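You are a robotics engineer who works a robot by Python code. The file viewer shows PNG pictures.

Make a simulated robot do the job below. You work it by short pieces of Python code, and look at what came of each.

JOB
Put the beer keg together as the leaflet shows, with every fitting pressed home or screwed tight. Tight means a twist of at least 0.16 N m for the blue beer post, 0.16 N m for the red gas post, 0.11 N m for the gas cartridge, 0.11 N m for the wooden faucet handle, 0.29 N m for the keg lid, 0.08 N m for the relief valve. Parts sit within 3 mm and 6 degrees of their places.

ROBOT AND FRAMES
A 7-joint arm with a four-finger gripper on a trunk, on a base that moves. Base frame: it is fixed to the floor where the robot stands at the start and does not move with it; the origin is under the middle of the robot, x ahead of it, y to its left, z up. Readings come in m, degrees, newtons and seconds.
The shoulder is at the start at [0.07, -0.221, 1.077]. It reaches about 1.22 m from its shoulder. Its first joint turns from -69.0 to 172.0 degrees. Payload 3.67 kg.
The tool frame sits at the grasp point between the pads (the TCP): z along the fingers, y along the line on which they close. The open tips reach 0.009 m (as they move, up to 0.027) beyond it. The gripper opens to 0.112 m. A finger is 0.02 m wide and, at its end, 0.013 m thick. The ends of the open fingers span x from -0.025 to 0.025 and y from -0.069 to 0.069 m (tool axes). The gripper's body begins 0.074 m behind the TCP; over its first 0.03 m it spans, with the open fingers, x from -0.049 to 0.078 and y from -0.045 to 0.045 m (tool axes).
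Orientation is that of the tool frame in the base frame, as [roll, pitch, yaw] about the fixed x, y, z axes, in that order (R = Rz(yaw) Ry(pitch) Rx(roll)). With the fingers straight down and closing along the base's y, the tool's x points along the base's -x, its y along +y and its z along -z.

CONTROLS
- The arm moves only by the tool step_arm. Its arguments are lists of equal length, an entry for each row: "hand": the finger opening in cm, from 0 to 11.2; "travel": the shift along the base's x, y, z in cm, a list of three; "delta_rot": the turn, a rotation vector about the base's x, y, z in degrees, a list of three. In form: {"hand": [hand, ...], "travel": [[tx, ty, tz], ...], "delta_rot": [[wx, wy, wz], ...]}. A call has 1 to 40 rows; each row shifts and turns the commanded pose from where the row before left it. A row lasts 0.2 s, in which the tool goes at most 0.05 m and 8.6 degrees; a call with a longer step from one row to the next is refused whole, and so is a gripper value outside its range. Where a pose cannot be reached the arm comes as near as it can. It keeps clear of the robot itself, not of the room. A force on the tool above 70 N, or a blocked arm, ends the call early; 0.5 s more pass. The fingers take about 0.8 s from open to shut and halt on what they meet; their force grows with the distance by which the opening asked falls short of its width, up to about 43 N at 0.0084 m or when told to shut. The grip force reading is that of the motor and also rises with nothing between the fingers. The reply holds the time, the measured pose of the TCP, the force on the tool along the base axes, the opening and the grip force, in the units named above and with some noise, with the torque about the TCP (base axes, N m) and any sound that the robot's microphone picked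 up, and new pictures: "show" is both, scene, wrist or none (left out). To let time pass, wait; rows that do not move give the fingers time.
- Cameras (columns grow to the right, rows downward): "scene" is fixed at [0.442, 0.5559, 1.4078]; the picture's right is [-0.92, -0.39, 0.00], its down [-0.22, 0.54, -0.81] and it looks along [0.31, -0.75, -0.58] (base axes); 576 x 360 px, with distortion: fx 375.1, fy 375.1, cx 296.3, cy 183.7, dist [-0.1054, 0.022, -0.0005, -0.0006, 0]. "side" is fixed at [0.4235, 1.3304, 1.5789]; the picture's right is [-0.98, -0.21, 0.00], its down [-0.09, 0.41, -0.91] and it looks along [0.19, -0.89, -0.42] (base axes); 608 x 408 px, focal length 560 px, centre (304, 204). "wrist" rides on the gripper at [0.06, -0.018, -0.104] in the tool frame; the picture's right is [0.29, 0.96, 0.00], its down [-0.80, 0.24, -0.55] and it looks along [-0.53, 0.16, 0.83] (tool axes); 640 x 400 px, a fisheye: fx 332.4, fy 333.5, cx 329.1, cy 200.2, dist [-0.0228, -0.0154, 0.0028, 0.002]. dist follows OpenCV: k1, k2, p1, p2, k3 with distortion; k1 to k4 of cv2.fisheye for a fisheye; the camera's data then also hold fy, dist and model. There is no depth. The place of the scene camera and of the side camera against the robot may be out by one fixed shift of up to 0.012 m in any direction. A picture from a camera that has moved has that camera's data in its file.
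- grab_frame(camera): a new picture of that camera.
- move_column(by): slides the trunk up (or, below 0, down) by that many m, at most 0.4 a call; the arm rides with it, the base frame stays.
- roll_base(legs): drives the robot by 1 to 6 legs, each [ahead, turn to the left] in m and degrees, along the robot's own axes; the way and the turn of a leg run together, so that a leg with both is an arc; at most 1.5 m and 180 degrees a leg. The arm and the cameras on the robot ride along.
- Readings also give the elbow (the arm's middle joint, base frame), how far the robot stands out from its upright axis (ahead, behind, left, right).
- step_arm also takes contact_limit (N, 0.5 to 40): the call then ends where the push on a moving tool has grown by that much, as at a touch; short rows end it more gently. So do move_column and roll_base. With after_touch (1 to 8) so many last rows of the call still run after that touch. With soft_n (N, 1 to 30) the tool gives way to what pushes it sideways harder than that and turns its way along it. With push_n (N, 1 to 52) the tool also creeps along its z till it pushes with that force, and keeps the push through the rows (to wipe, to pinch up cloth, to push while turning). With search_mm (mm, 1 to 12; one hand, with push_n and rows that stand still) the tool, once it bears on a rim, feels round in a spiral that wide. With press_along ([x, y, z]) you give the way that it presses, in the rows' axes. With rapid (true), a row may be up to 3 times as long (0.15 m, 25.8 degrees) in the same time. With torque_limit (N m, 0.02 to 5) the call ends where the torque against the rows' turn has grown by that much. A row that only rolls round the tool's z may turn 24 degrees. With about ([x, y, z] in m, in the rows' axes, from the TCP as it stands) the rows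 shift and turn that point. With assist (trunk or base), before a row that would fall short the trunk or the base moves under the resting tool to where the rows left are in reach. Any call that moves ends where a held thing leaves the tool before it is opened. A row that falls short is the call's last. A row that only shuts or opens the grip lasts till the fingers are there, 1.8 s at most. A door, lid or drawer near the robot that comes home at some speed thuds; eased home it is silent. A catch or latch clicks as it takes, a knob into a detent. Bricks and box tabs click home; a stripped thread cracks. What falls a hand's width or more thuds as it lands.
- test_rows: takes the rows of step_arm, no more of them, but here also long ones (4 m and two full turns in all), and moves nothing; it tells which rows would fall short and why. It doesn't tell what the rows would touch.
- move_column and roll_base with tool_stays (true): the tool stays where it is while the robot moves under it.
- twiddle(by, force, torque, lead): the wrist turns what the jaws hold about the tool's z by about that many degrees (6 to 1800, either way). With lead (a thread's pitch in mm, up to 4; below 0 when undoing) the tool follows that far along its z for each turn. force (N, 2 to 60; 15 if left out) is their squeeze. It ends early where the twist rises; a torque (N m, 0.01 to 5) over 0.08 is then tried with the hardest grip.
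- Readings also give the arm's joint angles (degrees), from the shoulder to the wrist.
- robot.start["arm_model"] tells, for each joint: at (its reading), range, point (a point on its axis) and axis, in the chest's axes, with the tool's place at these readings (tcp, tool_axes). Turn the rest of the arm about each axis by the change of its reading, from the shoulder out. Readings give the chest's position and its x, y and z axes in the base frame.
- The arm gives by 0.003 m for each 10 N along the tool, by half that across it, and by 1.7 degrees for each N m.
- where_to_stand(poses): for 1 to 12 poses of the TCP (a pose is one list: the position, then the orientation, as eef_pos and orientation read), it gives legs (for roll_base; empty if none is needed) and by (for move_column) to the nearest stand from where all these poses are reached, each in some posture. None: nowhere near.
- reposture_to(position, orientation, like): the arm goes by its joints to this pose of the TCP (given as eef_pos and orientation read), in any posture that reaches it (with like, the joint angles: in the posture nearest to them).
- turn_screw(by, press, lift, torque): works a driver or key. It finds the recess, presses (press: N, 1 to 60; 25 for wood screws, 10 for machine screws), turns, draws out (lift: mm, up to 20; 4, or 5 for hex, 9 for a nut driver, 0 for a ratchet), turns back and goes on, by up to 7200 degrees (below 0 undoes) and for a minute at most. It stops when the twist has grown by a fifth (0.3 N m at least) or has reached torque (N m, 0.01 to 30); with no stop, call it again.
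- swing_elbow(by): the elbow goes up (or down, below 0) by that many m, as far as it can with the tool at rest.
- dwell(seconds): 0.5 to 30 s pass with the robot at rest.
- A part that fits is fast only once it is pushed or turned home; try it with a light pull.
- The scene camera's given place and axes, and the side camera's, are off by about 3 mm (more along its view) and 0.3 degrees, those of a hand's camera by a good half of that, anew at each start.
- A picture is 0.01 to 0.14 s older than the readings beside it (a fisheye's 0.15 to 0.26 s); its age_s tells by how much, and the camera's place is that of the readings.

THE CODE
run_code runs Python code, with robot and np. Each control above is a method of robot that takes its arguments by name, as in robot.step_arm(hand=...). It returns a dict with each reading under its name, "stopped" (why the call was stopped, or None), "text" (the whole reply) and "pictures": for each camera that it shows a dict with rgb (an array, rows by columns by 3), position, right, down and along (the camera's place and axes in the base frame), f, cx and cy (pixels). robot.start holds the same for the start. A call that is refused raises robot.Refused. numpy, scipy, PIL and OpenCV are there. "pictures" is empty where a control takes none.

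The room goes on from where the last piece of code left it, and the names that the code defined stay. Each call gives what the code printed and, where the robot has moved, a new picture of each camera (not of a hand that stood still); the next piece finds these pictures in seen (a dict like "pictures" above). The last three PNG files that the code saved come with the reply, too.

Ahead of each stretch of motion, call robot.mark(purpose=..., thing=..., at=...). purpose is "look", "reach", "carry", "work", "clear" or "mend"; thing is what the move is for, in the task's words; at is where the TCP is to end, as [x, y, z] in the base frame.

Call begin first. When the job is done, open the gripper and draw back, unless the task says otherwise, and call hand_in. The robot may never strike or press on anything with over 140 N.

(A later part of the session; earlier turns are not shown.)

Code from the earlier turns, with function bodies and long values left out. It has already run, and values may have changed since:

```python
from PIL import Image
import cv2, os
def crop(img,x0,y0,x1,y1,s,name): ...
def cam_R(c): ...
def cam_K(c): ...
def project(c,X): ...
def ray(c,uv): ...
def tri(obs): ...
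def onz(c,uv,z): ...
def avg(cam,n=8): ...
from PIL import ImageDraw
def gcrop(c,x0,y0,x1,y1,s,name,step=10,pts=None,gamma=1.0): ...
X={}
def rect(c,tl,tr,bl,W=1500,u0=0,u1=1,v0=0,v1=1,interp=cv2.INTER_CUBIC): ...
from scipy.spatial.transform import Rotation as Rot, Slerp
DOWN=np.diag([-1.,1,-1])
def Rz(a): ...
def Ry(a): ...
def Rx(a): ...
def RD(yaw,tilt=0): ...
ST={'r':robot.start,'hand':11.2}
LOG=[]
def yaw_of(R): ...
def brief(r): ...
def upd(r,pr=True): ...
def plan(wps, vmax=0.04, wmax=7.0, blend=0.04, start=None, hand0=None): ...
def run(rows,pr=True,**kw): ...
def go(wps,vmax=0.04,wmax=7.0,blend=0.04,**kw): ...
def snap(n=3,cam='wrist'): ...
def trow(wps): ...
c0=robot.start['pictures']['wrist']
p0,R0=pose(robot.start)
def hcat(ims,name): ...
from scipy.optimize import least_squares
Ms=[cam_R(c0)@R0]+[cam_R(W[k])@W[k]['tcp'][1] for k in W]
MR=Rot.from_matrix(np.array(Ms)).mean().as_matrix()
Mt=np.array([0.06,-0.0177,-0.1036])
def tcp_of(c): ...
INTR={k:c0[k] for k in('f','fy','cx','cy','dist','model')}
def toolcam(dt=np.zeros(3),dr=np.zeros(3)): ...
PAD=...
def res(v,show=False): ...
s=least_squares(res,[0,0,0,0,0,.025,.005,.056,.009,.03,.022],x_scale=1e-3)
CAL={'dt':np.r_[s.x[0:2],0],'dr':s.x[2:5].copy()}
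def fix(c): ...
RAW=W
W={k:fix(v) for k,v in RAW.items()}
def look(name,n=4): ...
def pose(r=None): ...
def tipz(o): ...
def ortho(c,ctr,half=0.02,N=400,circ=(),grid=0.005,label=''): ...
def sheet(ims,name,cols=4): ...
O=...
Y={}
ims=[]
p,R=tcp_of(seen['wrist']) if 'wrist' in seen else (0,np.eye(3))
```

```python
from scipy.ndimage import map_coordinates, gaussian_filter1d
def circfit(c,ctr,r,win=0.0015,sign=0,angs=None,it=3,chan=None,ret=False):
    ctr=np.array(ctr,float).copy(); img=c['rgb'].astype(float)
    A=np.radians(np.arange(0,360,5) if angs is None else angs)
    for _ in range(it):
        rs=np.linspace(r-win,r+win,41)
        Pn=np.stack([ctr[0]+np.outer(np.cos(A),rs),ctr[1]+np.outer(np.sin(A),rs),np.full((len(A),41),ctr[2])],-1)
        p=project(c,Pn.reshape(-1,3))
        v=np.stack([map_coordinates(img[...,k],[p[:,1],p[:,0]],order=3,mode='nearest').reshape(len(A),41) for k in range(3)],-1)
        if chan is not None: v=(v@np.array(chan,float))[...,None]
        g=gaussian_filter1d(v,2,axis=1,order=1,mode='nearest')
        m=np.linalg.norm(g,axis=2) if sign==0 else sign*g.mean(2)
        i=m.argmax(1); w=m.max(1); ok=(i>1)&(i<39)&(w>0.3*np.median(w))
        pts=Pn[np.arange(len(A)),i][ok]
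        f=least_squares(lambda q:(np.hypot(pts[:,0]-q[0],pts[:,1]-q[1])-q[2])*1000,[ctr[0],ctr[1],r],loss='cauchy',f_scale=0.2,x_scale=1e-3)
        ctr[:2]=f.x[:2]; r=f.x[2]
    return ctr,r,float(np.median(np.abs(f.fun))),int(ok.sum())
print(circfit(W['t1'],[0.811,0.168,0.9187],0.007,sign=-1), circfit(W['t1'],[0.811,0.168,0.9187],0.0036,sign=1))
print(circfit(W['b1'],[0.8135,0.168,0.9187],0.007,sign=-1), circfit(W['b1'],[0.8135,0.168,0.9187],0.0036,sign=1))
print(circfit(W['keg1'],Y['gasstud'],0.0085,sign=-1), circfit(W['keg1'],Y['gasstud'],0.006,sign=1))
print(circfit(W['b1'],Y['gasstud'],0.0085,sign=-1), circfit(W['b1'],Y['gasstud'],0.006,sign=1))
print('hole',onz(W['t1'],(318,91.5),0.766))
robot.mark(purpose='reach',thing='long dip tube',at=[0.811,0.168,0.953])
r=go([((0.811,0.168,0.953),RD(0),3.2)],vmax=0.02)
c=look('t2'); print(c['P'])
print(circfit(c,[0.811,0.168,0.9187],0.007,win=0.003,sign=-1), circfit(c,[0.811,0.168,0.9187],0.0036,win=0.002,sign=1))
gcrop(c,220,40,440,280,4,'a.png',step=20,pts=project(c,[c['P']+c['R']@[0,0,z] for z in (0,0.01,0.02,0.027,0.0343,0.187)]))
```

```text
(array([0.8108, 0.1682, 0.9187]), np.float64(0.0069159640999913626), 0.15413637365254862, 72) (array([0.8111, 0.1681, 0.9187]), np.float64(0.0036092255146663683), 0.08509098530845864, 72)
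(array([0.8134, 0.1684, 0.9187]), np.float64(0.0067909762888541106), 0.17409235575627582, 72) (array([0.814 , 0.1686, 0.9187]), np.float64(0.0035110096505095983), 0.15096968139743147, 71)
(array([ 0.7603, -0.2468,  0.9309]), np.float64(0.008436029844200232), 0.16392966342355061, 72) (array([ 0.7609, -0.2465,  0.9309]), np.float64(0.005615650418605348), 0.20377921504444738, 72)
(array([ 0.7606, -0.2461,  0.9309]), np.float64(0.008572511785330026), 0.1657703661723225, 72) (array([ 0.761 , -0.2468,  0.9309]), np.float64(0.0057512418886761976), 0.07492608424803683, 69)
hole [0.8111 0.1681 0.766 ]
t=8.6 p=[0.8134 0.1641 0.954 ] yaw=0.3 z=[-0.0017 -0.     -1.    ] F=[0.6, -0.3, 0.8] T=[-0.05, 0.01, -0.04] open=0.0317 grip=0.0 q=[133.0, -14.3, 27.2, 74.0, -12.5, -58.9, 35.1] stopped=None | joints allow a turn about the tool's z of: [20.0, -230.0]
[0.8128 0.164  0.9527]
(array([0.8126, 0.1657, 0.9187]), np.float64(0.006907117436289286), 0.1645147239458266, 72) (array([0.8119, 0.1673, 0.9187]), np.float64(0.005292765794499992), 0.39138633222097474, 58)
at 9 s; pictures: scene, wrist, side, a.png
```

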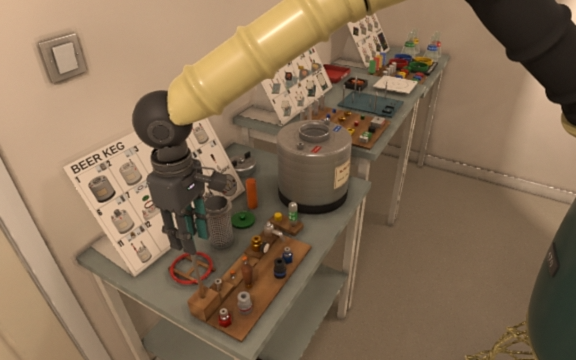

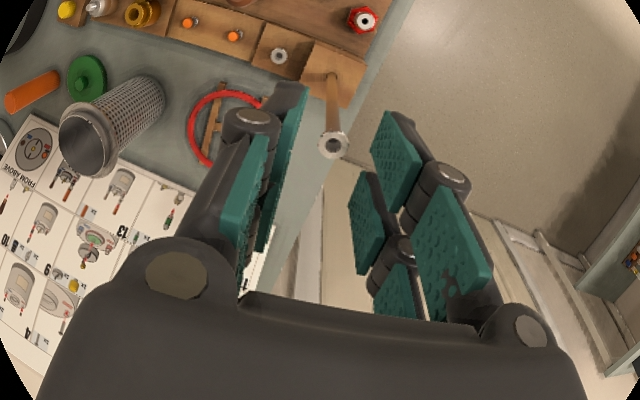

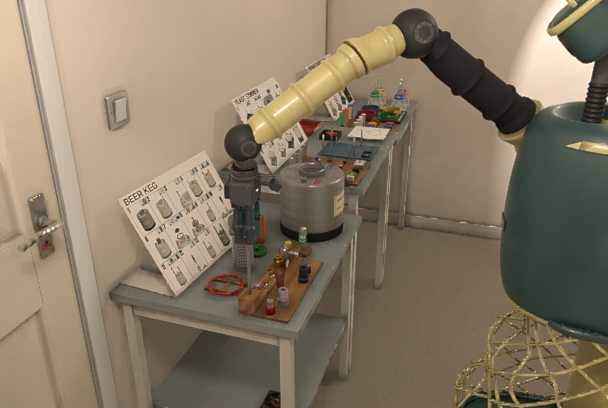

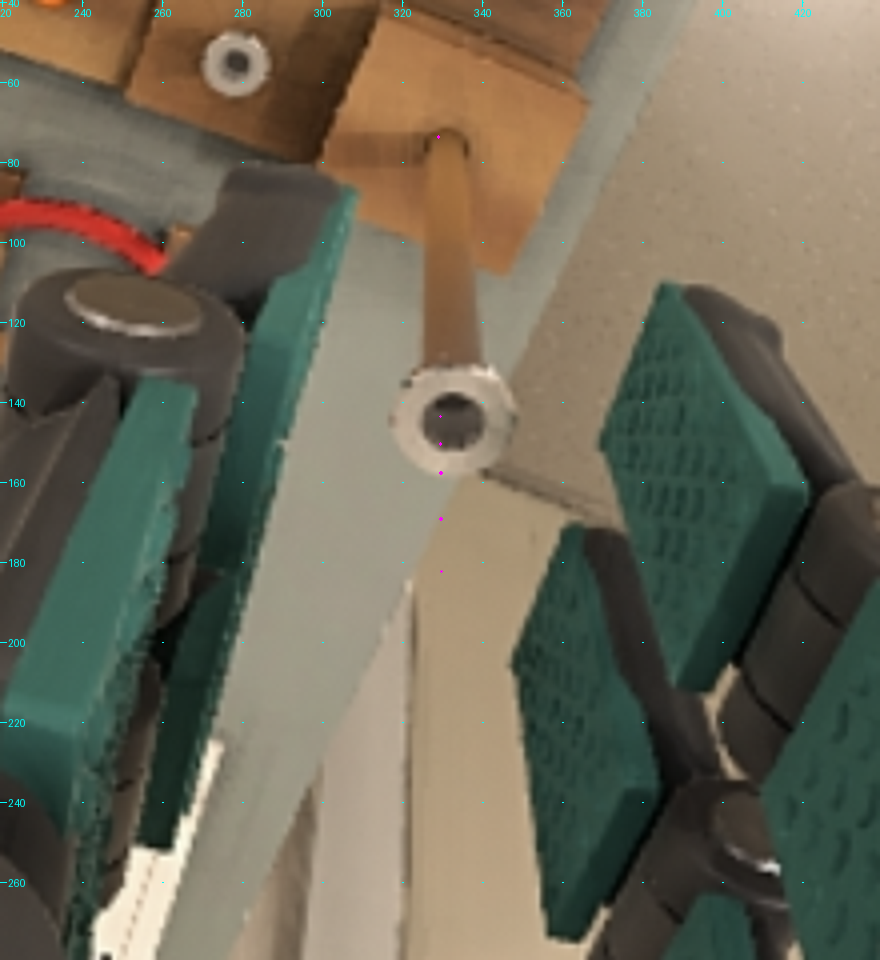

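```python
# keep the commanded pose myself
Rc=DOWN.copy()
for Rm in [pose(robot.start)[1],pose(LOG[0])[1],pose(LOG[1])[1],tcp_of(RAW['t1'])[1]]:
    Rc=(DOWN@Rm.T)@Rc
print(np.degrees(Rot.from_matrix(Rc@DOWN.T).as_rotvec()))
CMD={'p':np.array([0.8120,0.1650,0.9532]),'R':Rc}
campose=pose
def pose(r=None):
    if r is not None: return np.array(r['eef_pos'],float), Rot.from_euler('xyz',r['orientation'],degrees=True).as_matrix()
    return CMD['p'].copy(),CMD['R'].copy()
def meas():
    a=campose(); b=pose(ST['r']); return (a[0]+b[0])/2, Rot.from_matrix(np.array([a[1],b[1]])).mean().as_matrix()
def run(rows,pr=True,**kw):
    n=len(rows['hand']); r=None
    for i in range(0,n,40):
        sub={k:v[i:i+40] for k,v in rows.items()}
        r=robot.step_arm(**sub,**kw); ST['hand']=sub['hand'][-1]
        for t,w in zip(sub['travel'],sub['delta_rot']):
            CMD['p']=CMD['p']+np.array(t)/100; CMD['R']=Rot.from_rotvec(w,degrees=True).as_matrix()@CMD['R']
        upd(r,pr)
        if r['stopped'] or 'push_n' in kw or 'soft_n' in kw:
            m=meas(); CMD['p']=m[0]
            if np.degrees(Rot.from_matrix(m[1]@CMD['R'].T).magnitude())>0.6: CMD['R']=m[1]
            if pr: print('  rebased',CMD['p'])
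            if r['stopped']: break
    return r
def fixp(c,p,R):
    tc=toolcam(CAL['dt'],CAL['dr']); d=dict(c); d['position']=p+R@tc['position']
    for k in('right','down','along'): d[k]=R@tc[k]
    d['P']=p; d['R']=R; return d
def look(name,n=4):
    c=avg('wrist',n); c['open']=ST['r']['opening']; c['cmd']=pose(); c['meas']=meas(); RAW[name]=c
    R=Rot.from_matrix(np.array([c['cmd'][1],c['meas'][1]])).mean().as_matrix()
    W[name]=fixp(c,c['cmd'][0],R)
    print(name,'cmd',c['cmd'][0],'meas-cmd mm',((c['meas'][0]-c['cmd'][0])*1000).round(1),'rot',np.degrees(Rot.from_matrix(c['meas'][1]@c['cmd'][1].T).as_rotvec()).round(2))
    return W[name]
def grip(h,n=1,**kw): return run({'hand':[h]*n,'travel':[[0,0,0]]*n,'delta_rot':[[0,0,0]]*n},**kw)
def tool2w(c,pts): return np.array([c['P']+c['R']@np.array(q,float) for q in pts])
p=CMD['p']+[-0.0002,0.0016,0]; p[2]=0.9365
robot.mark(purpose='reach',thing='long dip tube',at=p.tolist())
r=go([(p,RD(0),2.2)],vmax=0.012)
r=grip(0.3)
c=look('t3')
gcrop(c,240,40,420,240,5,'a.png',step=20,pts=project(c,tool2w(c,[[0,0,z] for z in (0,0.01,0.018,0.027,0.171)])))
```

```text
[0.1249 0.0053 0.0305]
t=9.6 p=[0.8118 0.1657 0.9375] yaw=0.3 z=[-0.0017 -0.     -1.    ] F=[-0.1, 0.1, 1.0] T=[0.04, 0.03, -0.02] open=0.0215 grip=0.1 q=[132.0, -14.7, 26.9, 74.3, -12.5, -57.6, 35.3] stopped=None | joints allow a turn about the tool's z of: [20.0, -230.0]
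t=10.5 p=[0.8122 0.1657 0.9378] yaw=0.3 z=[-0.0017 -0.     -1.    ] F=[-0.3, -0.8, -0.5] T=[0.01, -0.01, 0.0] open=0.0086 grip=34.4 q=[132.0, -14.7, 26.9, 74.2, -12.5, -57.7, 35.2] stopped=None | mean force: [-0.2, 0.2, -0.08] | joints allow a turn about the tool's z of: [20.0, -230.0]
t3 cmd [0.8118 0.1666 0.9365] meas-cmd mm [ 0.3 -0.5  1.2] rot [0.05 0.11 0.26]
at 11 s; pictures: scene, wrist, side, a.png
```

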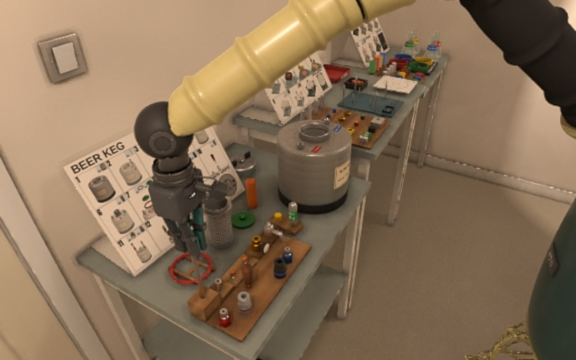

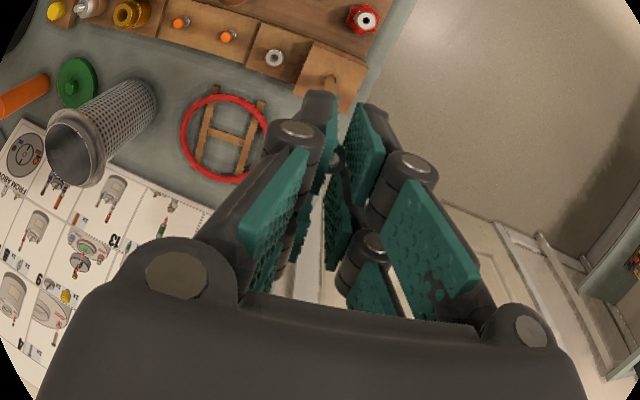

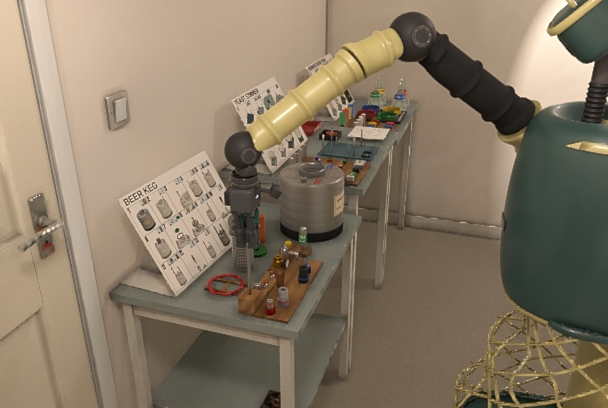

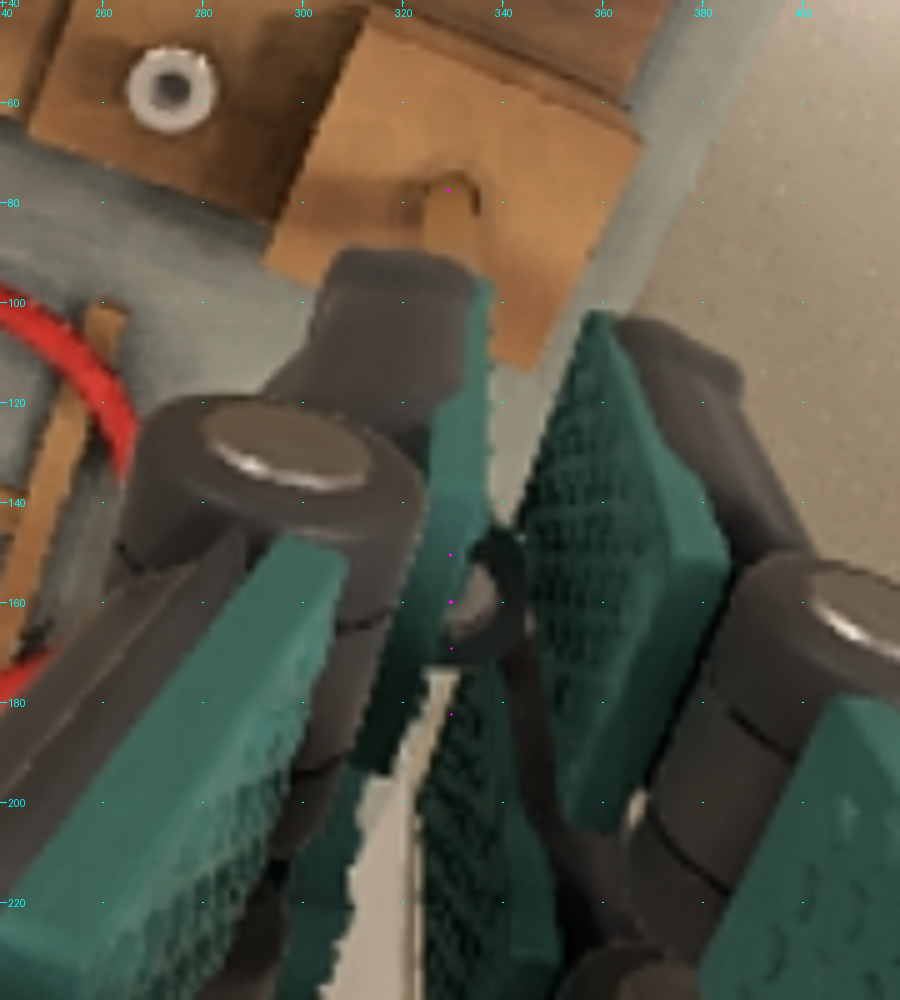

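```python
c=W['keg1']
print(onz(c,(183.5,135),0.931))
print(circfit(c,[0.752,-0.329,0.936],0.039,win=0.003,sign=-1,angs=np.arange(-80,80,4)))
print(circfit(c,[0.752,-0.329,0.936],0.037,win=0.003,sign=1,angs=np.arange(100,260,4)))
bs=onz(c,(183.5,135),0.931)
robot.mark(purpose='carry',thing='long dip tube',at=[bs[0],bs[1],1.18])
p=CMD['p'].copy()
r=go([(p+[0,0,0.06],RD(0),None)],vmax=0.025)
r=go([(p+[0,0,0.11],RD(0),None),((0.775,-0.10,1.195),RD(0),None),((bs[0],bs[1],1.185),RD(0),None)],vmax=0.045,blend=0.08)
c=look('t4')
gcrop(c,290,20,370,120,10,'a.png',step=10,pts=project(c,tool2w(c,[[0,0,z] for z in (0.2,0.21,0.22,0.254)])))
S1=avg('scene',6); D1=avg('side',6)
hcat([gcrop(S1,300,30,360,140,8,None),gcrop(D1,295,80,345,180,9,None)],'b.png')
```

```text
[ 0.7413 -0.4068  0.931 ]
(array([ 0.7506, -0.3292,  0.936 ]), np.float64(0.04286304236741658), 0.1610588035942523, 40)
(array([ 0.7592, -0.3316,  0.936 ]), np.float64(0.04415956648044812), 1.4660113871224483, 25)
t=11.8 p=[0.8122 0.1667 0.9968] yaw=0.3 z=[ 0. -0. -1.] F=[0.2, 0.1, 0.1] T=[-0.01, 0.01, 0.01] open=0.0086 grip=34.2 q=[135.1, -13.6, 28.4, 72.7, -12.3, -62.4, 35.0] stopped=None | joints allow a turn about the tool's z of: [20.0, -230.0]
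t=15.7 p=[ 0.7412 -0.4082  1.1852] yaw=0.4 z=[-0.0018  0.0017 -1.    ] F=[-0.4, -0.5, 0.0] T=[-0.01, -0.01, 0.01] open=0.0086 grip=33.7 q=[159.0, 26.5, 8.7, 87.9, -28.7, -74.9, 6.8] stopped=None | joints allow a turn about the tool's z of: [210.0, -200.0]
t4 cmd [ 0.7413 -0.4068  1.185 ] meas-cmd mm [ 0.4 -1.  -0.3] rot [0.12 0.12 0.3 ]
at 16 s; pictures: scene, wrist, side, a.png, b.png
```

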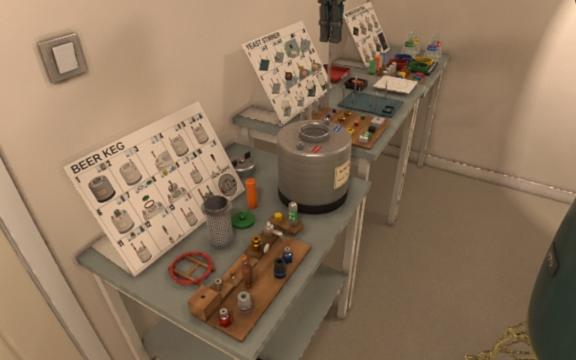

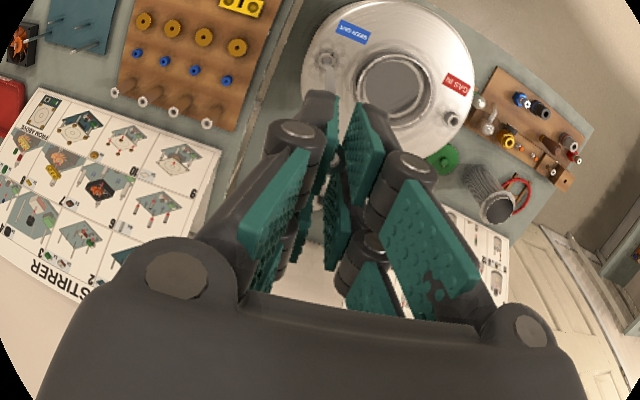

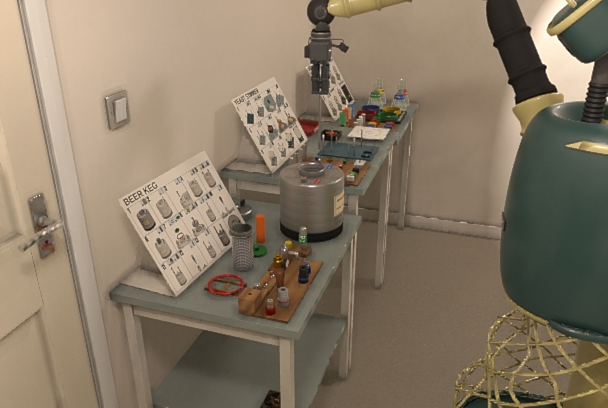

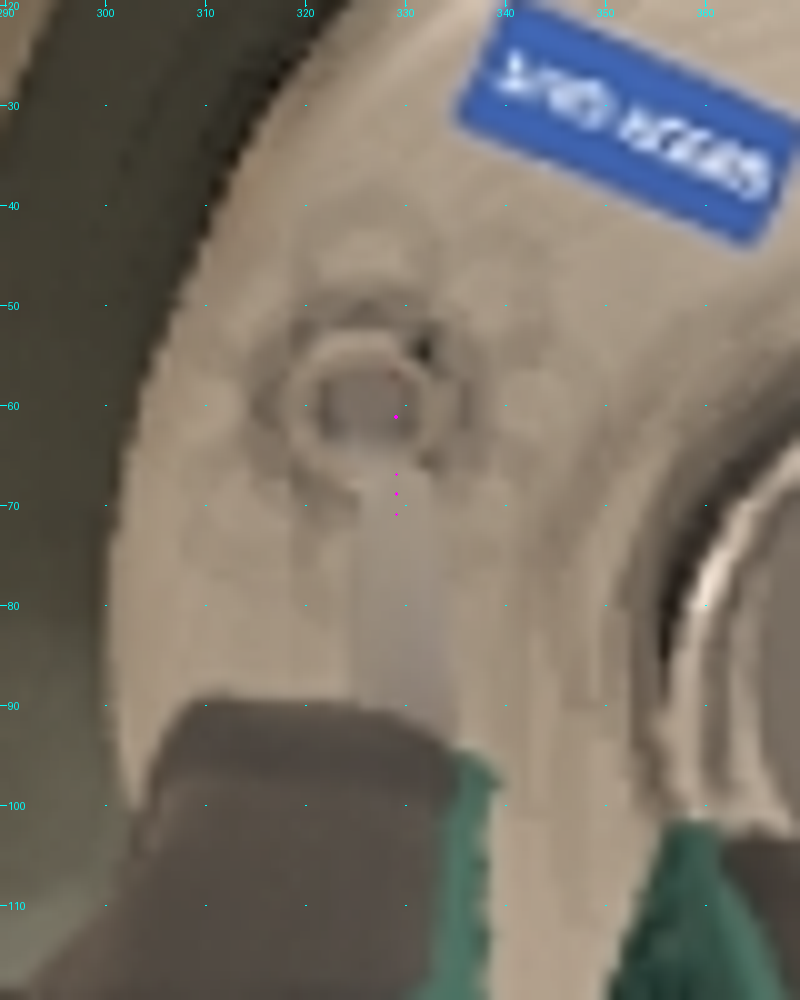

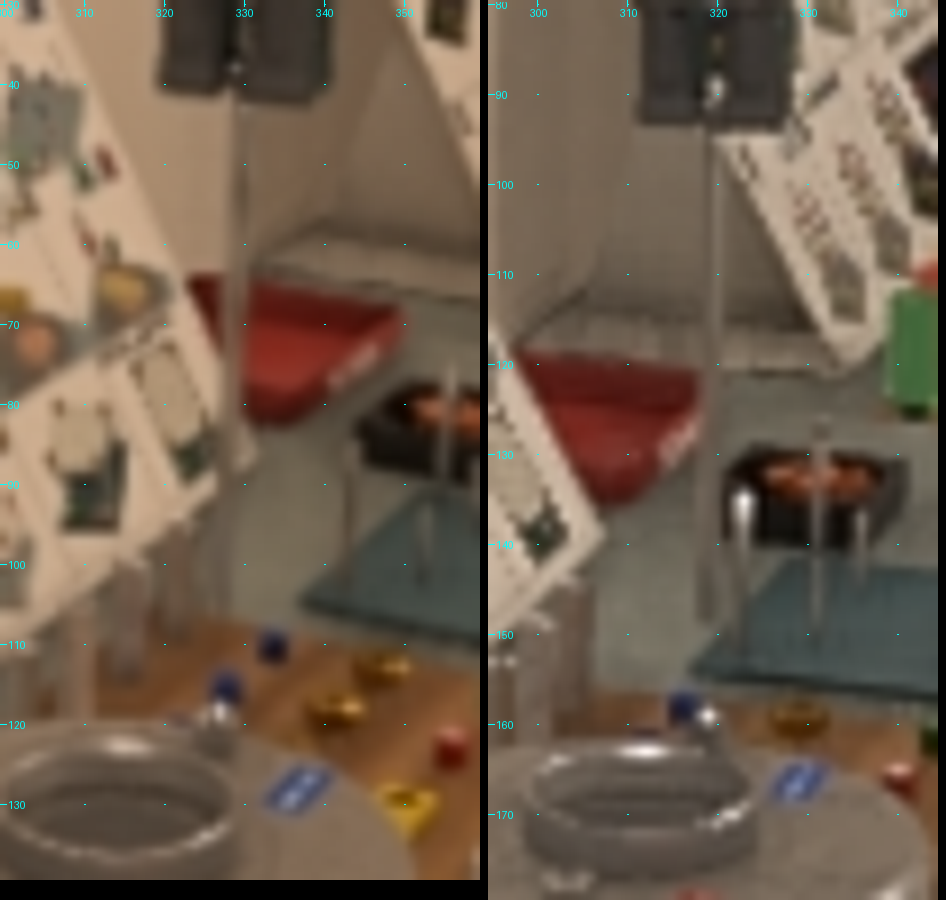

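```python
c=W['t4']
f=circfit(c,onz(c,(326,60.2),0.931),0.0055,sign=1,angs=np.arange(80,290,5)); print(f)
f2=circfit(c,onz(c,(326,60.2),0.931),0.0085,sign=-1,angs=np.arange(60,310,5)); print(f2)
print(onz(c,(326,60.2),0.931), 'tip',onz(c,(329.3,68),0.971))
d=onz(c,(326,60.2),0.931)-onz(c,(329.3,68),0.971)
p=CMD['p']+[d[0],d[1],-0.033]
r=go([(p,RD(0),None)],vmax=0.02)
c=look('t5',6)
a=c['rgb'][40:100,300:360].astype(float); a=np.clip((a-a.mean())*2.5+128,0,255).astype(np.uint8); b=c['rgb'].copy(); b[40:100,300:360]=a
gcrop(b,300,40,360,100,14,'a.png',step=10,pts=project(c,tool2w(c,[[0,0,z] for z in (0.214,0.221)])))
S1=avg('scene',6); D1=avg('side',6)
hcat([gcrop(S1,312,95,342,130,16,None),gcrop(D1,305,135,335,170,16,None)],'b.png')
```

```text
(array([ 0.74  , -0.4099,  0.931 ]), np.float64(0.005509323502603968), 0.20791979332720037, 42)
(array([ 0.741 , -0.4104,  0.931 ]), np.float64(0.008520640889730388), 0.17430429919631021, 49)
[ 0.7409 -0.41    0.931 ] tip [ 0.741  -0.4064  0.971 ]
t=17.5 p=[ 0.7427 -0.4105  1.1529] yaw=0.3 z=[-0.0017 -0.     -1.    ] F=[-0.4, -1.1, -0.1] T=[0.02, -0.03, -0.01] open=0.0086 grip=33.5 q=[158.1, 26.8, 7.7, 90.1, -29.3, -71.7, 7.1] stopped=None | joints allow a turn about the tool's z of: [210.0, -200.0]
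t5 cmd [ 0.7413 -0.4103  1.152 ] meas-cmd mm [ 0.8 -0.1  0.8] rot [-0.01  0.1   0.24]
at 18 s; pictures: scene, wrist, side, a.png, b.png
```

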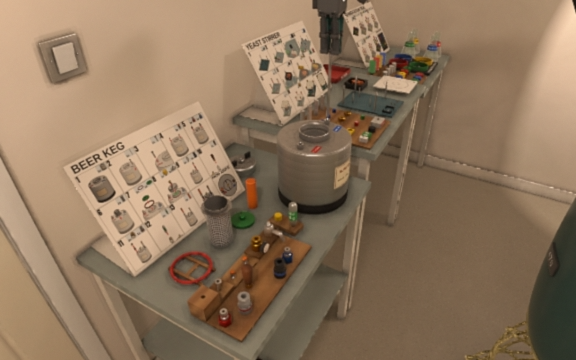

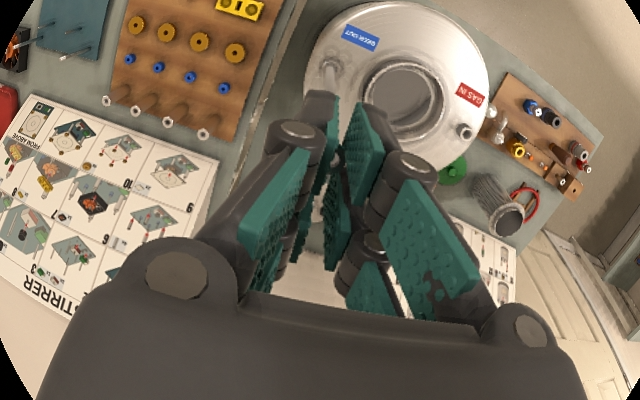

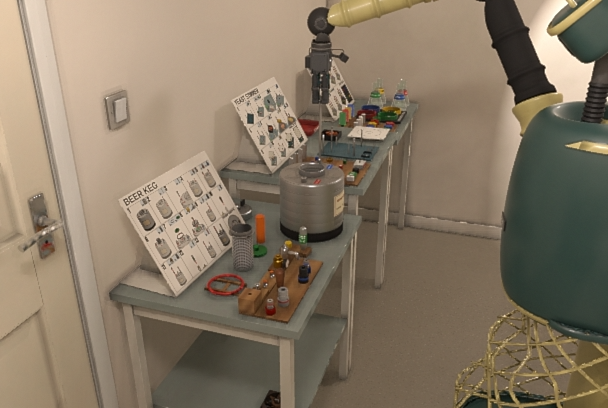

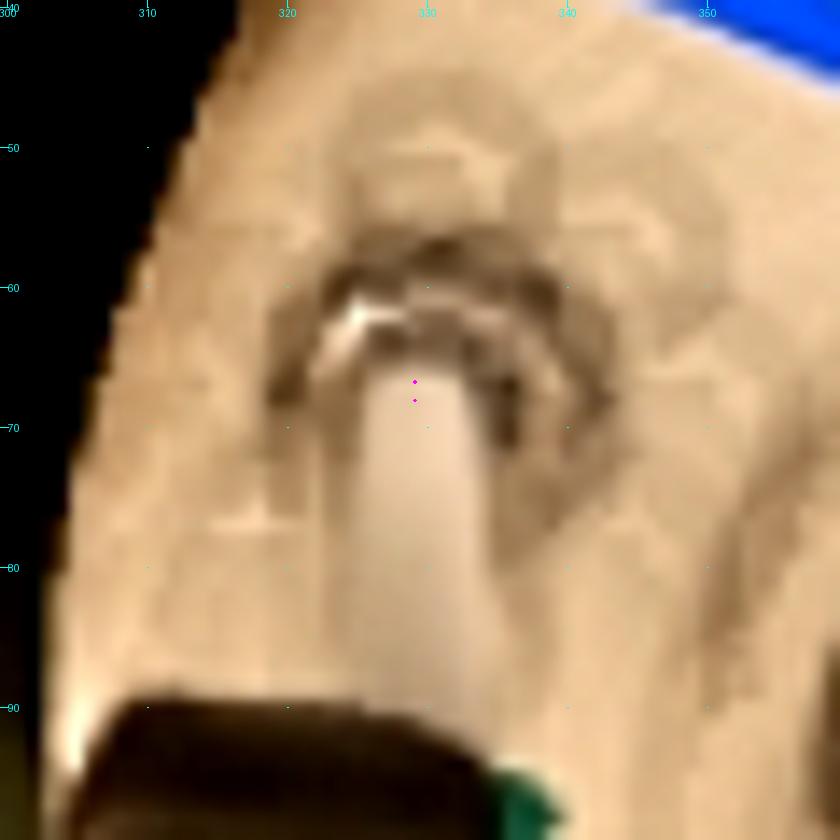

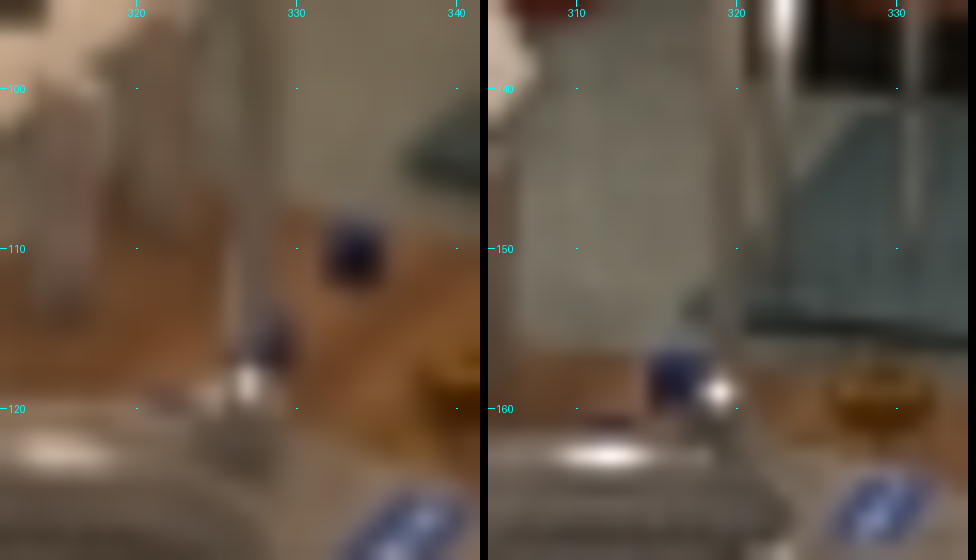

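```python
p=CMD['p']+[-0.0004,0.0011,-0.002]
robot.mark(purpose='carry',thing='long dip tube',at=[p[0],p[1],0.96])
r=go([(p,RD(0),None),(p+[0,0,-0.03],RD(0),None)],vmax=0.004,contact_limit=4)
if not r['stopped']:
    q=CMD['p'].copy(); q[2]=0.975
    r=go([(q,RD(0),None)],vmax=0.016)
    c=look('t6')
    gcrop(c,240,40,520,260,4,'a.png',step=20)
```

```text
t=19.9 p=[ 0.7402 -0.4095  1.1212] yaw=0.3 z=[-0.0017 -0.     -1.    ] F=[0.9, -0.2, -0.3] T=[-0.02, 0.02, 0.03] open=0.008 grip=33.8 q=[157.0, 27.5, 7.6, 92.3, -30.5, -68.7, 8.1] stopped=None | joints allow a turn about the tool's z of: [210.0, -200.0]
t=22.6 p=[ 0.7413 -0.4089  0.9767] yaw=0.3 z=[-0.0018  0.0017 -1.    ] F=[0.0, 0.3, 0.3] T=[-0.01, 0.0, 0.0] open=0.008 grip=33.6 q=[149.1, 28.6, 5.6, 98.7, -34.2, -54.6, 10.9] stopped=None | joints allow a turn about the tool's z of: [220.0, -200.0]
t6 cmd [ 0.7409 -0.4092  0.975 ] meas-cmd mm [0.2 0.3 0.6] rot [0.14 0.15 0.26]
at 23 s; pictures: scene, wrist, side, a.png
```

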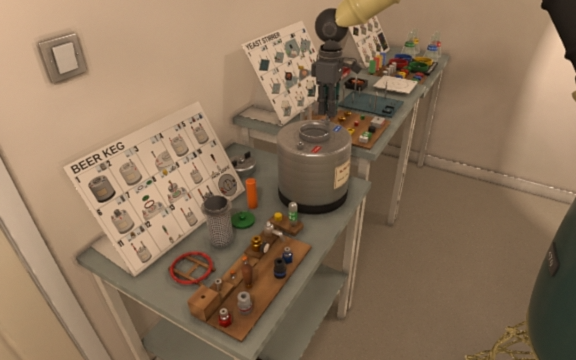

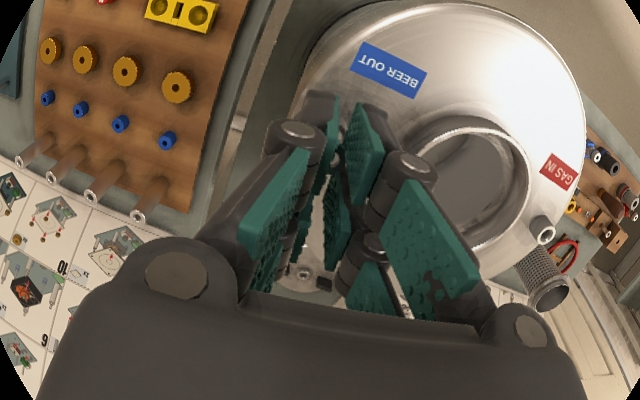

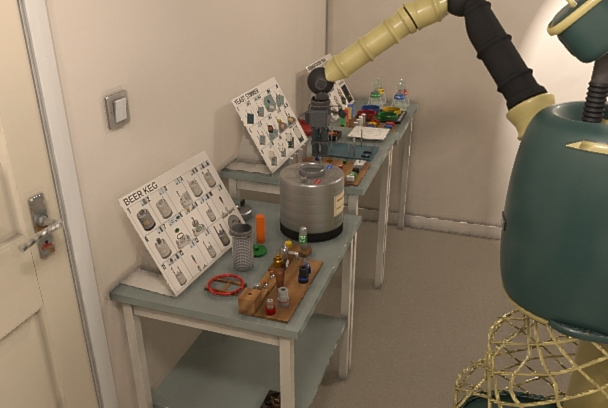

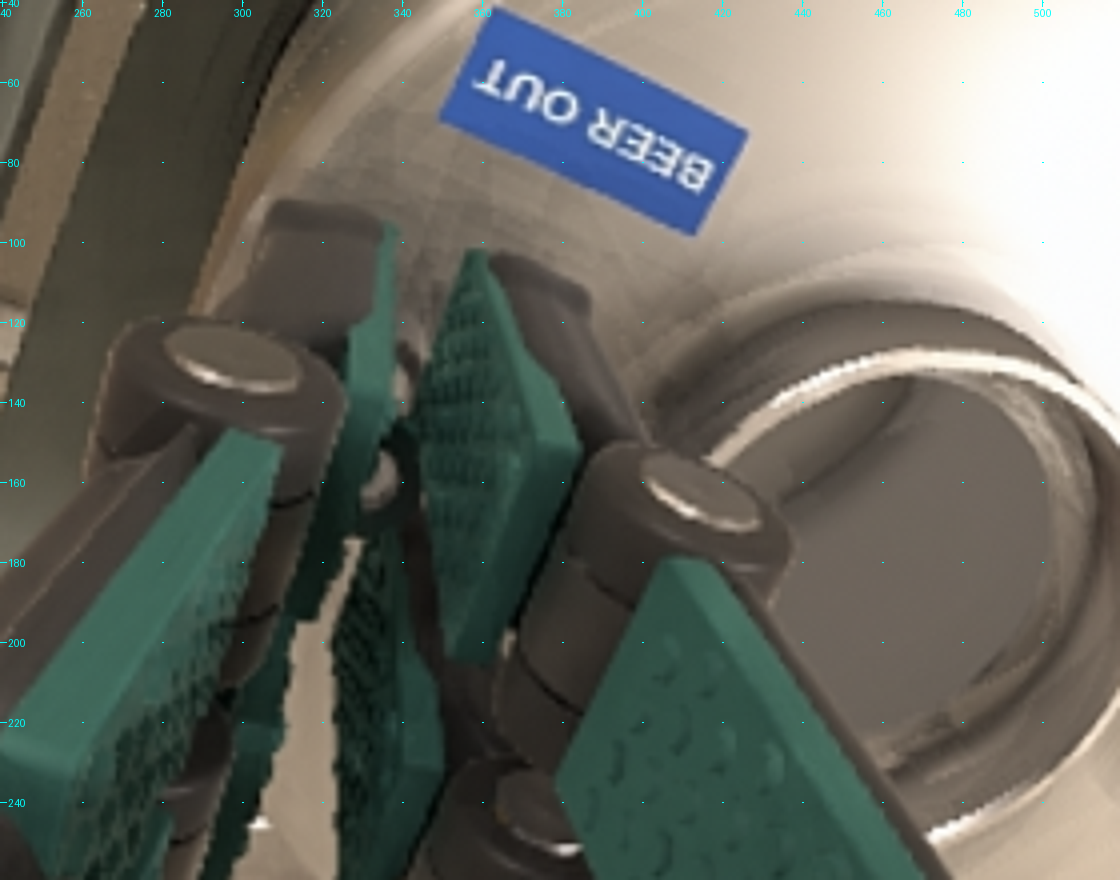

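```python
q=CMD['p'].copy(); q[2]=0.953
r=go([(q,RD(0),None)],vmax=0.003,contact_limit=3)
print(meas()[0])
robot.mark(purpose='clear',thing='long dip tube',at=(CMD['p']+[0,0,0.012]).tolist())
r=grip(2.4)
r=go([(CMD['p']+[0,0,0.012],RD(0),None)],vmax=0.01)
c=look('t7')
gcrop(c,290,100,380,200,10,'a.png',step=10)
for z in (0.931,0.933,0.935,0.94): print(z,circfit(c,[0.741,-0.4095,z],0.0069,win=0.002,sign=-1))
```

```text
t=24.6 p=[ 0.7421 -0.4083  0.9625] yaw=0.3 z=[ 0. -0. -1.] F=[1.3, -0.1, 0.3] T=[-0.02, -0.04, 0.01] open=0.008 grip=33.6 q=[148.2, 28.3, 5.3, 99.1, -34.3, -53.1, 11.0] stopped=stopped in row 8: the force on the tool changed by as much as was asked; the commanded pose now lies on the row's line, as far along as the tool got | joints allow a turn about the tool's z of: [220.0, -200.0] | stopped in row 8: the force on the tool changed by as much as was asked; the commanded pose now lies on the row's line, as far along as the tool got
  rebased [ 0.7417 -0.4085  0.9621]
[ 0.7417 -0.4085  0.9621]
t=25.2 p=[ 0.7402 -0.408   0.9621] yaw=0.3 z=[ 0. -0. -1.] F=[0.5, -0.4, -0.1] T=[0.0, -0.01, 0.0] open=0.0239 grip=0.1 q=[148.2, 28.4, 5.2, 99.3, -34.3, -53.0, 11.0] stopped=None | mean force: [0.68, 0.06, -0.12] | joints allow a turn about the tool's z of: [220.0, -200.0]
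t=26.1 p=[ 0.7412 -0.4085  0.9737] yaw=0.3 z=[ 0. -0. -1.] F=[0.2, -0.5, -0.5] T=[-0.02, 0.01, -0.01] open=0.0239 grip=0.1 q=[149.1, 28.3, 5.3, 98.9, -33.9, -54.2, 10.7] stopped=None | joints allow a turn about the tool's z of: [220.0, -200.0]
t7 cmd [ 0.7417 -0.4085  0.9741] meas-cmd mm [-0.9  0.1  0.3] rot [0.02 0.07 0.22]
0.931 (array([ 0.74  , -0.4093,  0.931 ]), np.float64(0.008002203725273849), 0.10651704215047623, 61)
0.933 (array([ 0.7444, -0.4087,  0.933 ]), np.float64(0.008177388552238546), 0.303322990874412, 71)
0.935 (array([ 0.7438, -0.409 ,  0.935 ]), np.float64(0.00796340658025311), 0.35773692299361554, 69)
0.94 (array([ 0.7413, -0.4096,  0.94  ]), np.float64(0.007862744863757149), 0.33569022413445193, 71)
at 26 s; pictures: scene, wrist, side, a.png
```

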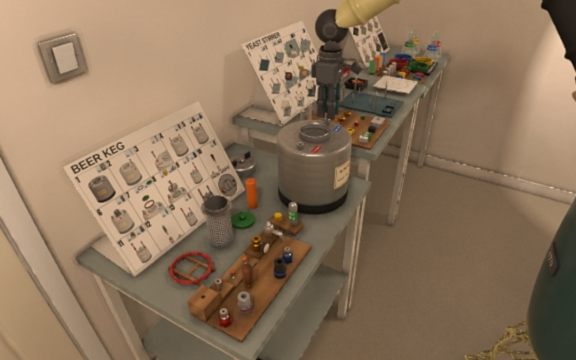

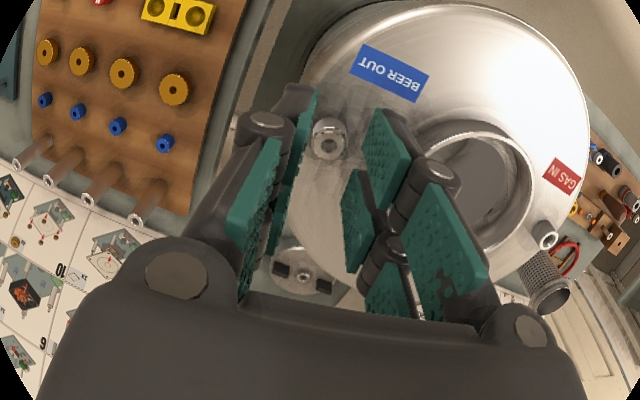

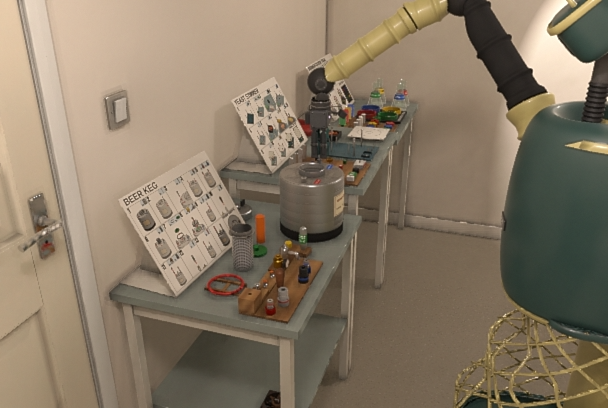

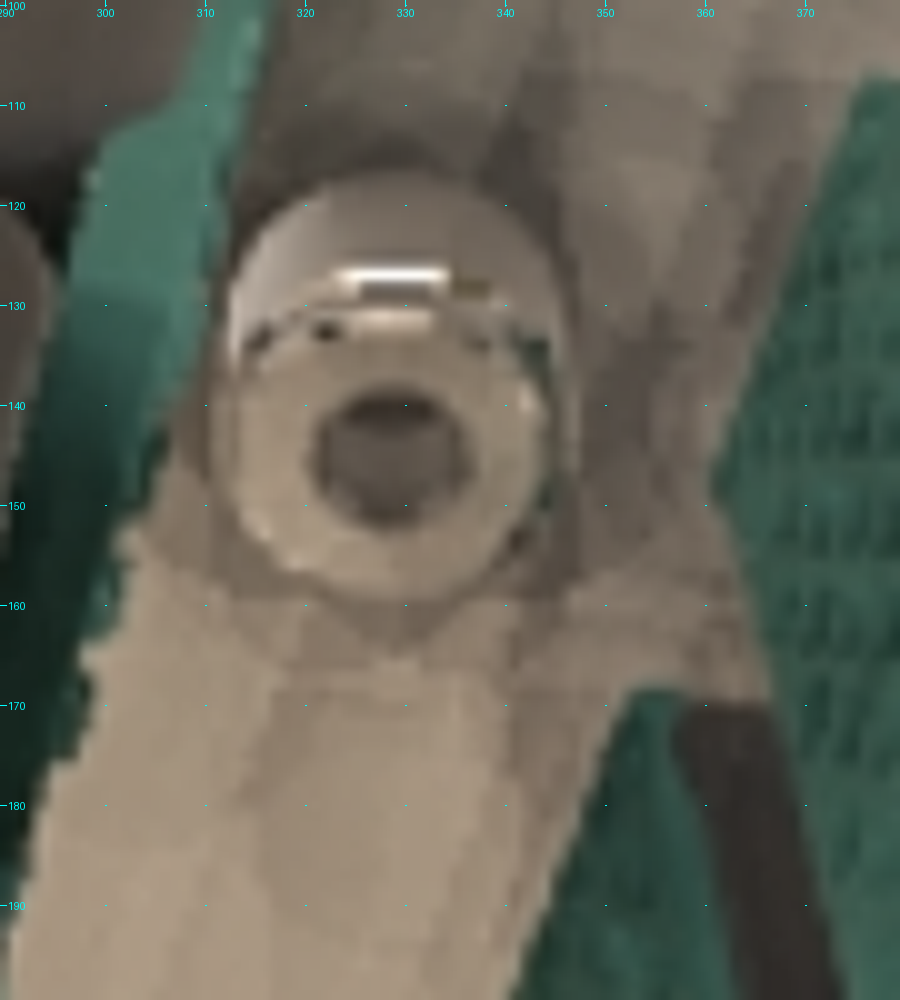

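```python
c=W['t7']
for z in (0.938,0.94,0.942,0.944):
    p0=onz(c,(328.5,145.3),z)
    print(z,circfit(c,p0,0.007,win=0.0008,sign=-1,angs=np.arange(-100,100,4)),circfit(c,p0,0.0036,win=0.0008,sign=1))
BS=np.array([0.7412,-0.4092,0.934])
robot.mark(purpose='work',thing='long dip tube',at=[BS[0]+0.015,BS[1],0.962])
r=go([((BS[0]+0.015,BS[1],0.9765),RD(0),0.0)],vmax=0.008)
r=go([((BS[0]+0.015,BS[1],0.952),RD(0),0.0)],vmax=0.002,contact_limit=20)
print(meas()[0])
```

```text
0.938 (array([ 0.7438, -0.4086,  0.938 ]), np.float64(0.006899970439330246), 0.16810950954667878, 50) (array([ 0.7436, -0.4084,  0.938 ]), np.float64(0.003603880965310954), 0.11674309642205252, 72)
0.94 (array([ 0.743 , -0.4089,  0.94  ]), np.float64(0.006790884722481035), 0.16470900408875783, 50) (array([ 0.7427, -0.4087,  0.94  ]), np.float64(0.0035542819669061535), 0.11866266401764411, 72)
0.942 (array([ 0.7421, -0.4091,  0.942 ]), np.float64(0.006709492856964276), 0.16744798989042597, 50) (array([ 0.7419, -0.4089,  0.942 ]), np.float64(0.0035050242662748254), 0.11951415110047896, 72)
0.944 (array([ 0.7412, -0.4094,  0.944 ]), np.float64(0.006613890209708861), 0.16029937940729555, 50) (array([ 0.741 , -0.4092,  0.944 ]), np.float64(0.00345335093848671), 0.11905110362489318, 72)
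t=27.2 p=[ 0.7555 -0.4089  0.9763] yaw=0.3 z=[-0.0035  0.0017 -1.    ] F=[0.2, -0.7, 0.5] T=[-0.01, 0.0, -0.02] open=0.0 grip=34.5 q=[147.7, 28.0, 6.1, 96.4, -33.2, -55.3, 9.9] stopped=None | joints allow a turn about the tool's z of: [220.0, -200.0]
t=30.7 p=[ 0.7566 -0.4085  0.9623] yaw=0.3 z=[-0.0035 -0.     -1.    ] F=[0.2, -1.8, 4.9] T=[-0.01, 0.03, 0.03] open=0.0 grip=36.0 q=[146.5, 27.8, 5.8, 96.6, -33.1, -53.9, 9.8] stopped=stopped in row 14: the force on the tool changed by as much as was asked; the commanded pose now lies on the row's line, as far along as the tool got | joints allow a turn about the tool's z of: [220.0, -200.0] | stopped in row 14: the force on the tool changed by as much as was asked; the commanded pose now lies on the row's line, as far along as the tool got
  rebased [ 0.756  -0.4084  0.9618]
[ 0.756  -0.4084  0.9618]
at 31 s; pictures: scene, wrist, side
```

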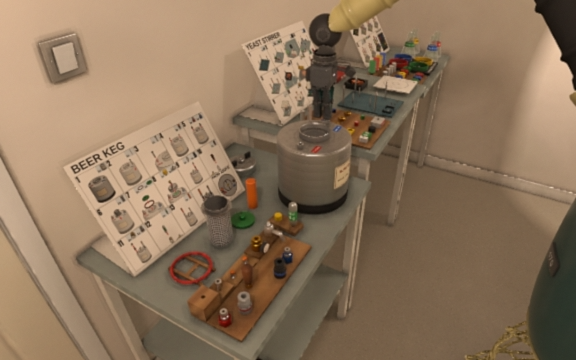

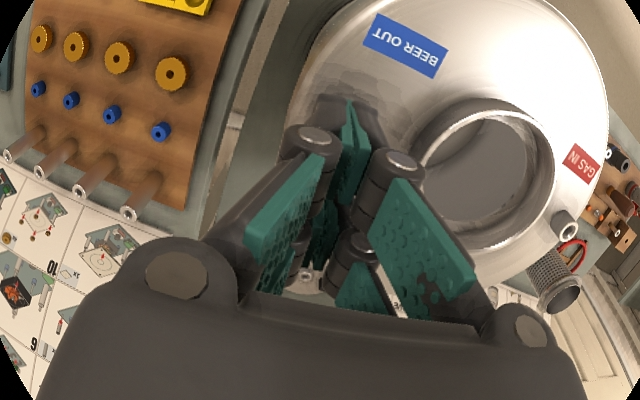

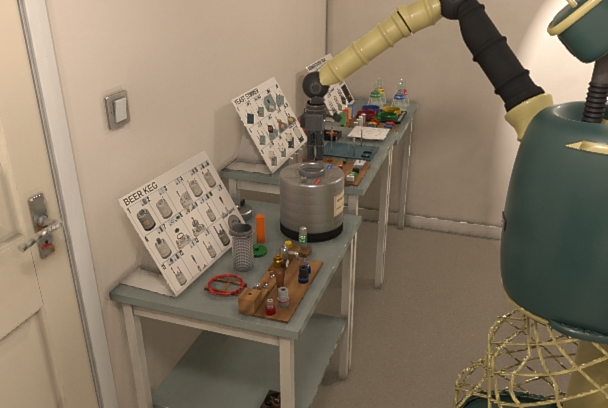

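```python
robot.mark(purpose='clear',thing='long dip tube',at=[0.735,-0.385,0.985])
r=go([(CMD['p']+[0,0,0.012],RD(0),0.5),((0.725,-0.395,0.982),RD(0),5.0)],vmax=0.015)
c=look('t8')
u=project(c,BS)[0]; print(u)
x0,y0=int(u[0])-40,int(u[1])-45
hcat([gcrop(c,x0,y0,x0+80,y0+90,8,None,step=10),gcrop(W['t7'],290,100,370,190,8,None,step=10)],'a.png')
```

```text
t=32.1 p=[ 0.725  -0.3961  0.9813] yaw=-0.1 z=[-0.0017  0.0017 -1.    ] F=[0.5, 0.1, 0.7] T=[0.06, 0.02, 0.02] open=0.0502 grip=0.0 q=[151.1, 27.2, 4.3, 101.6, -32.9, -53.3, 11.4] stopped=None | joints allow a turn about the tool's z of: [220.0, -200.0]
t8 cmd [ 0.725 -0.395  0.982] meas-cmd mm [-0.5 -1.4 -1.3] rot [ 0.12  0.2  -0.11]
[293.3551 153.6845]
at 32 s; pictures: scene, wrist, side, a.png
```

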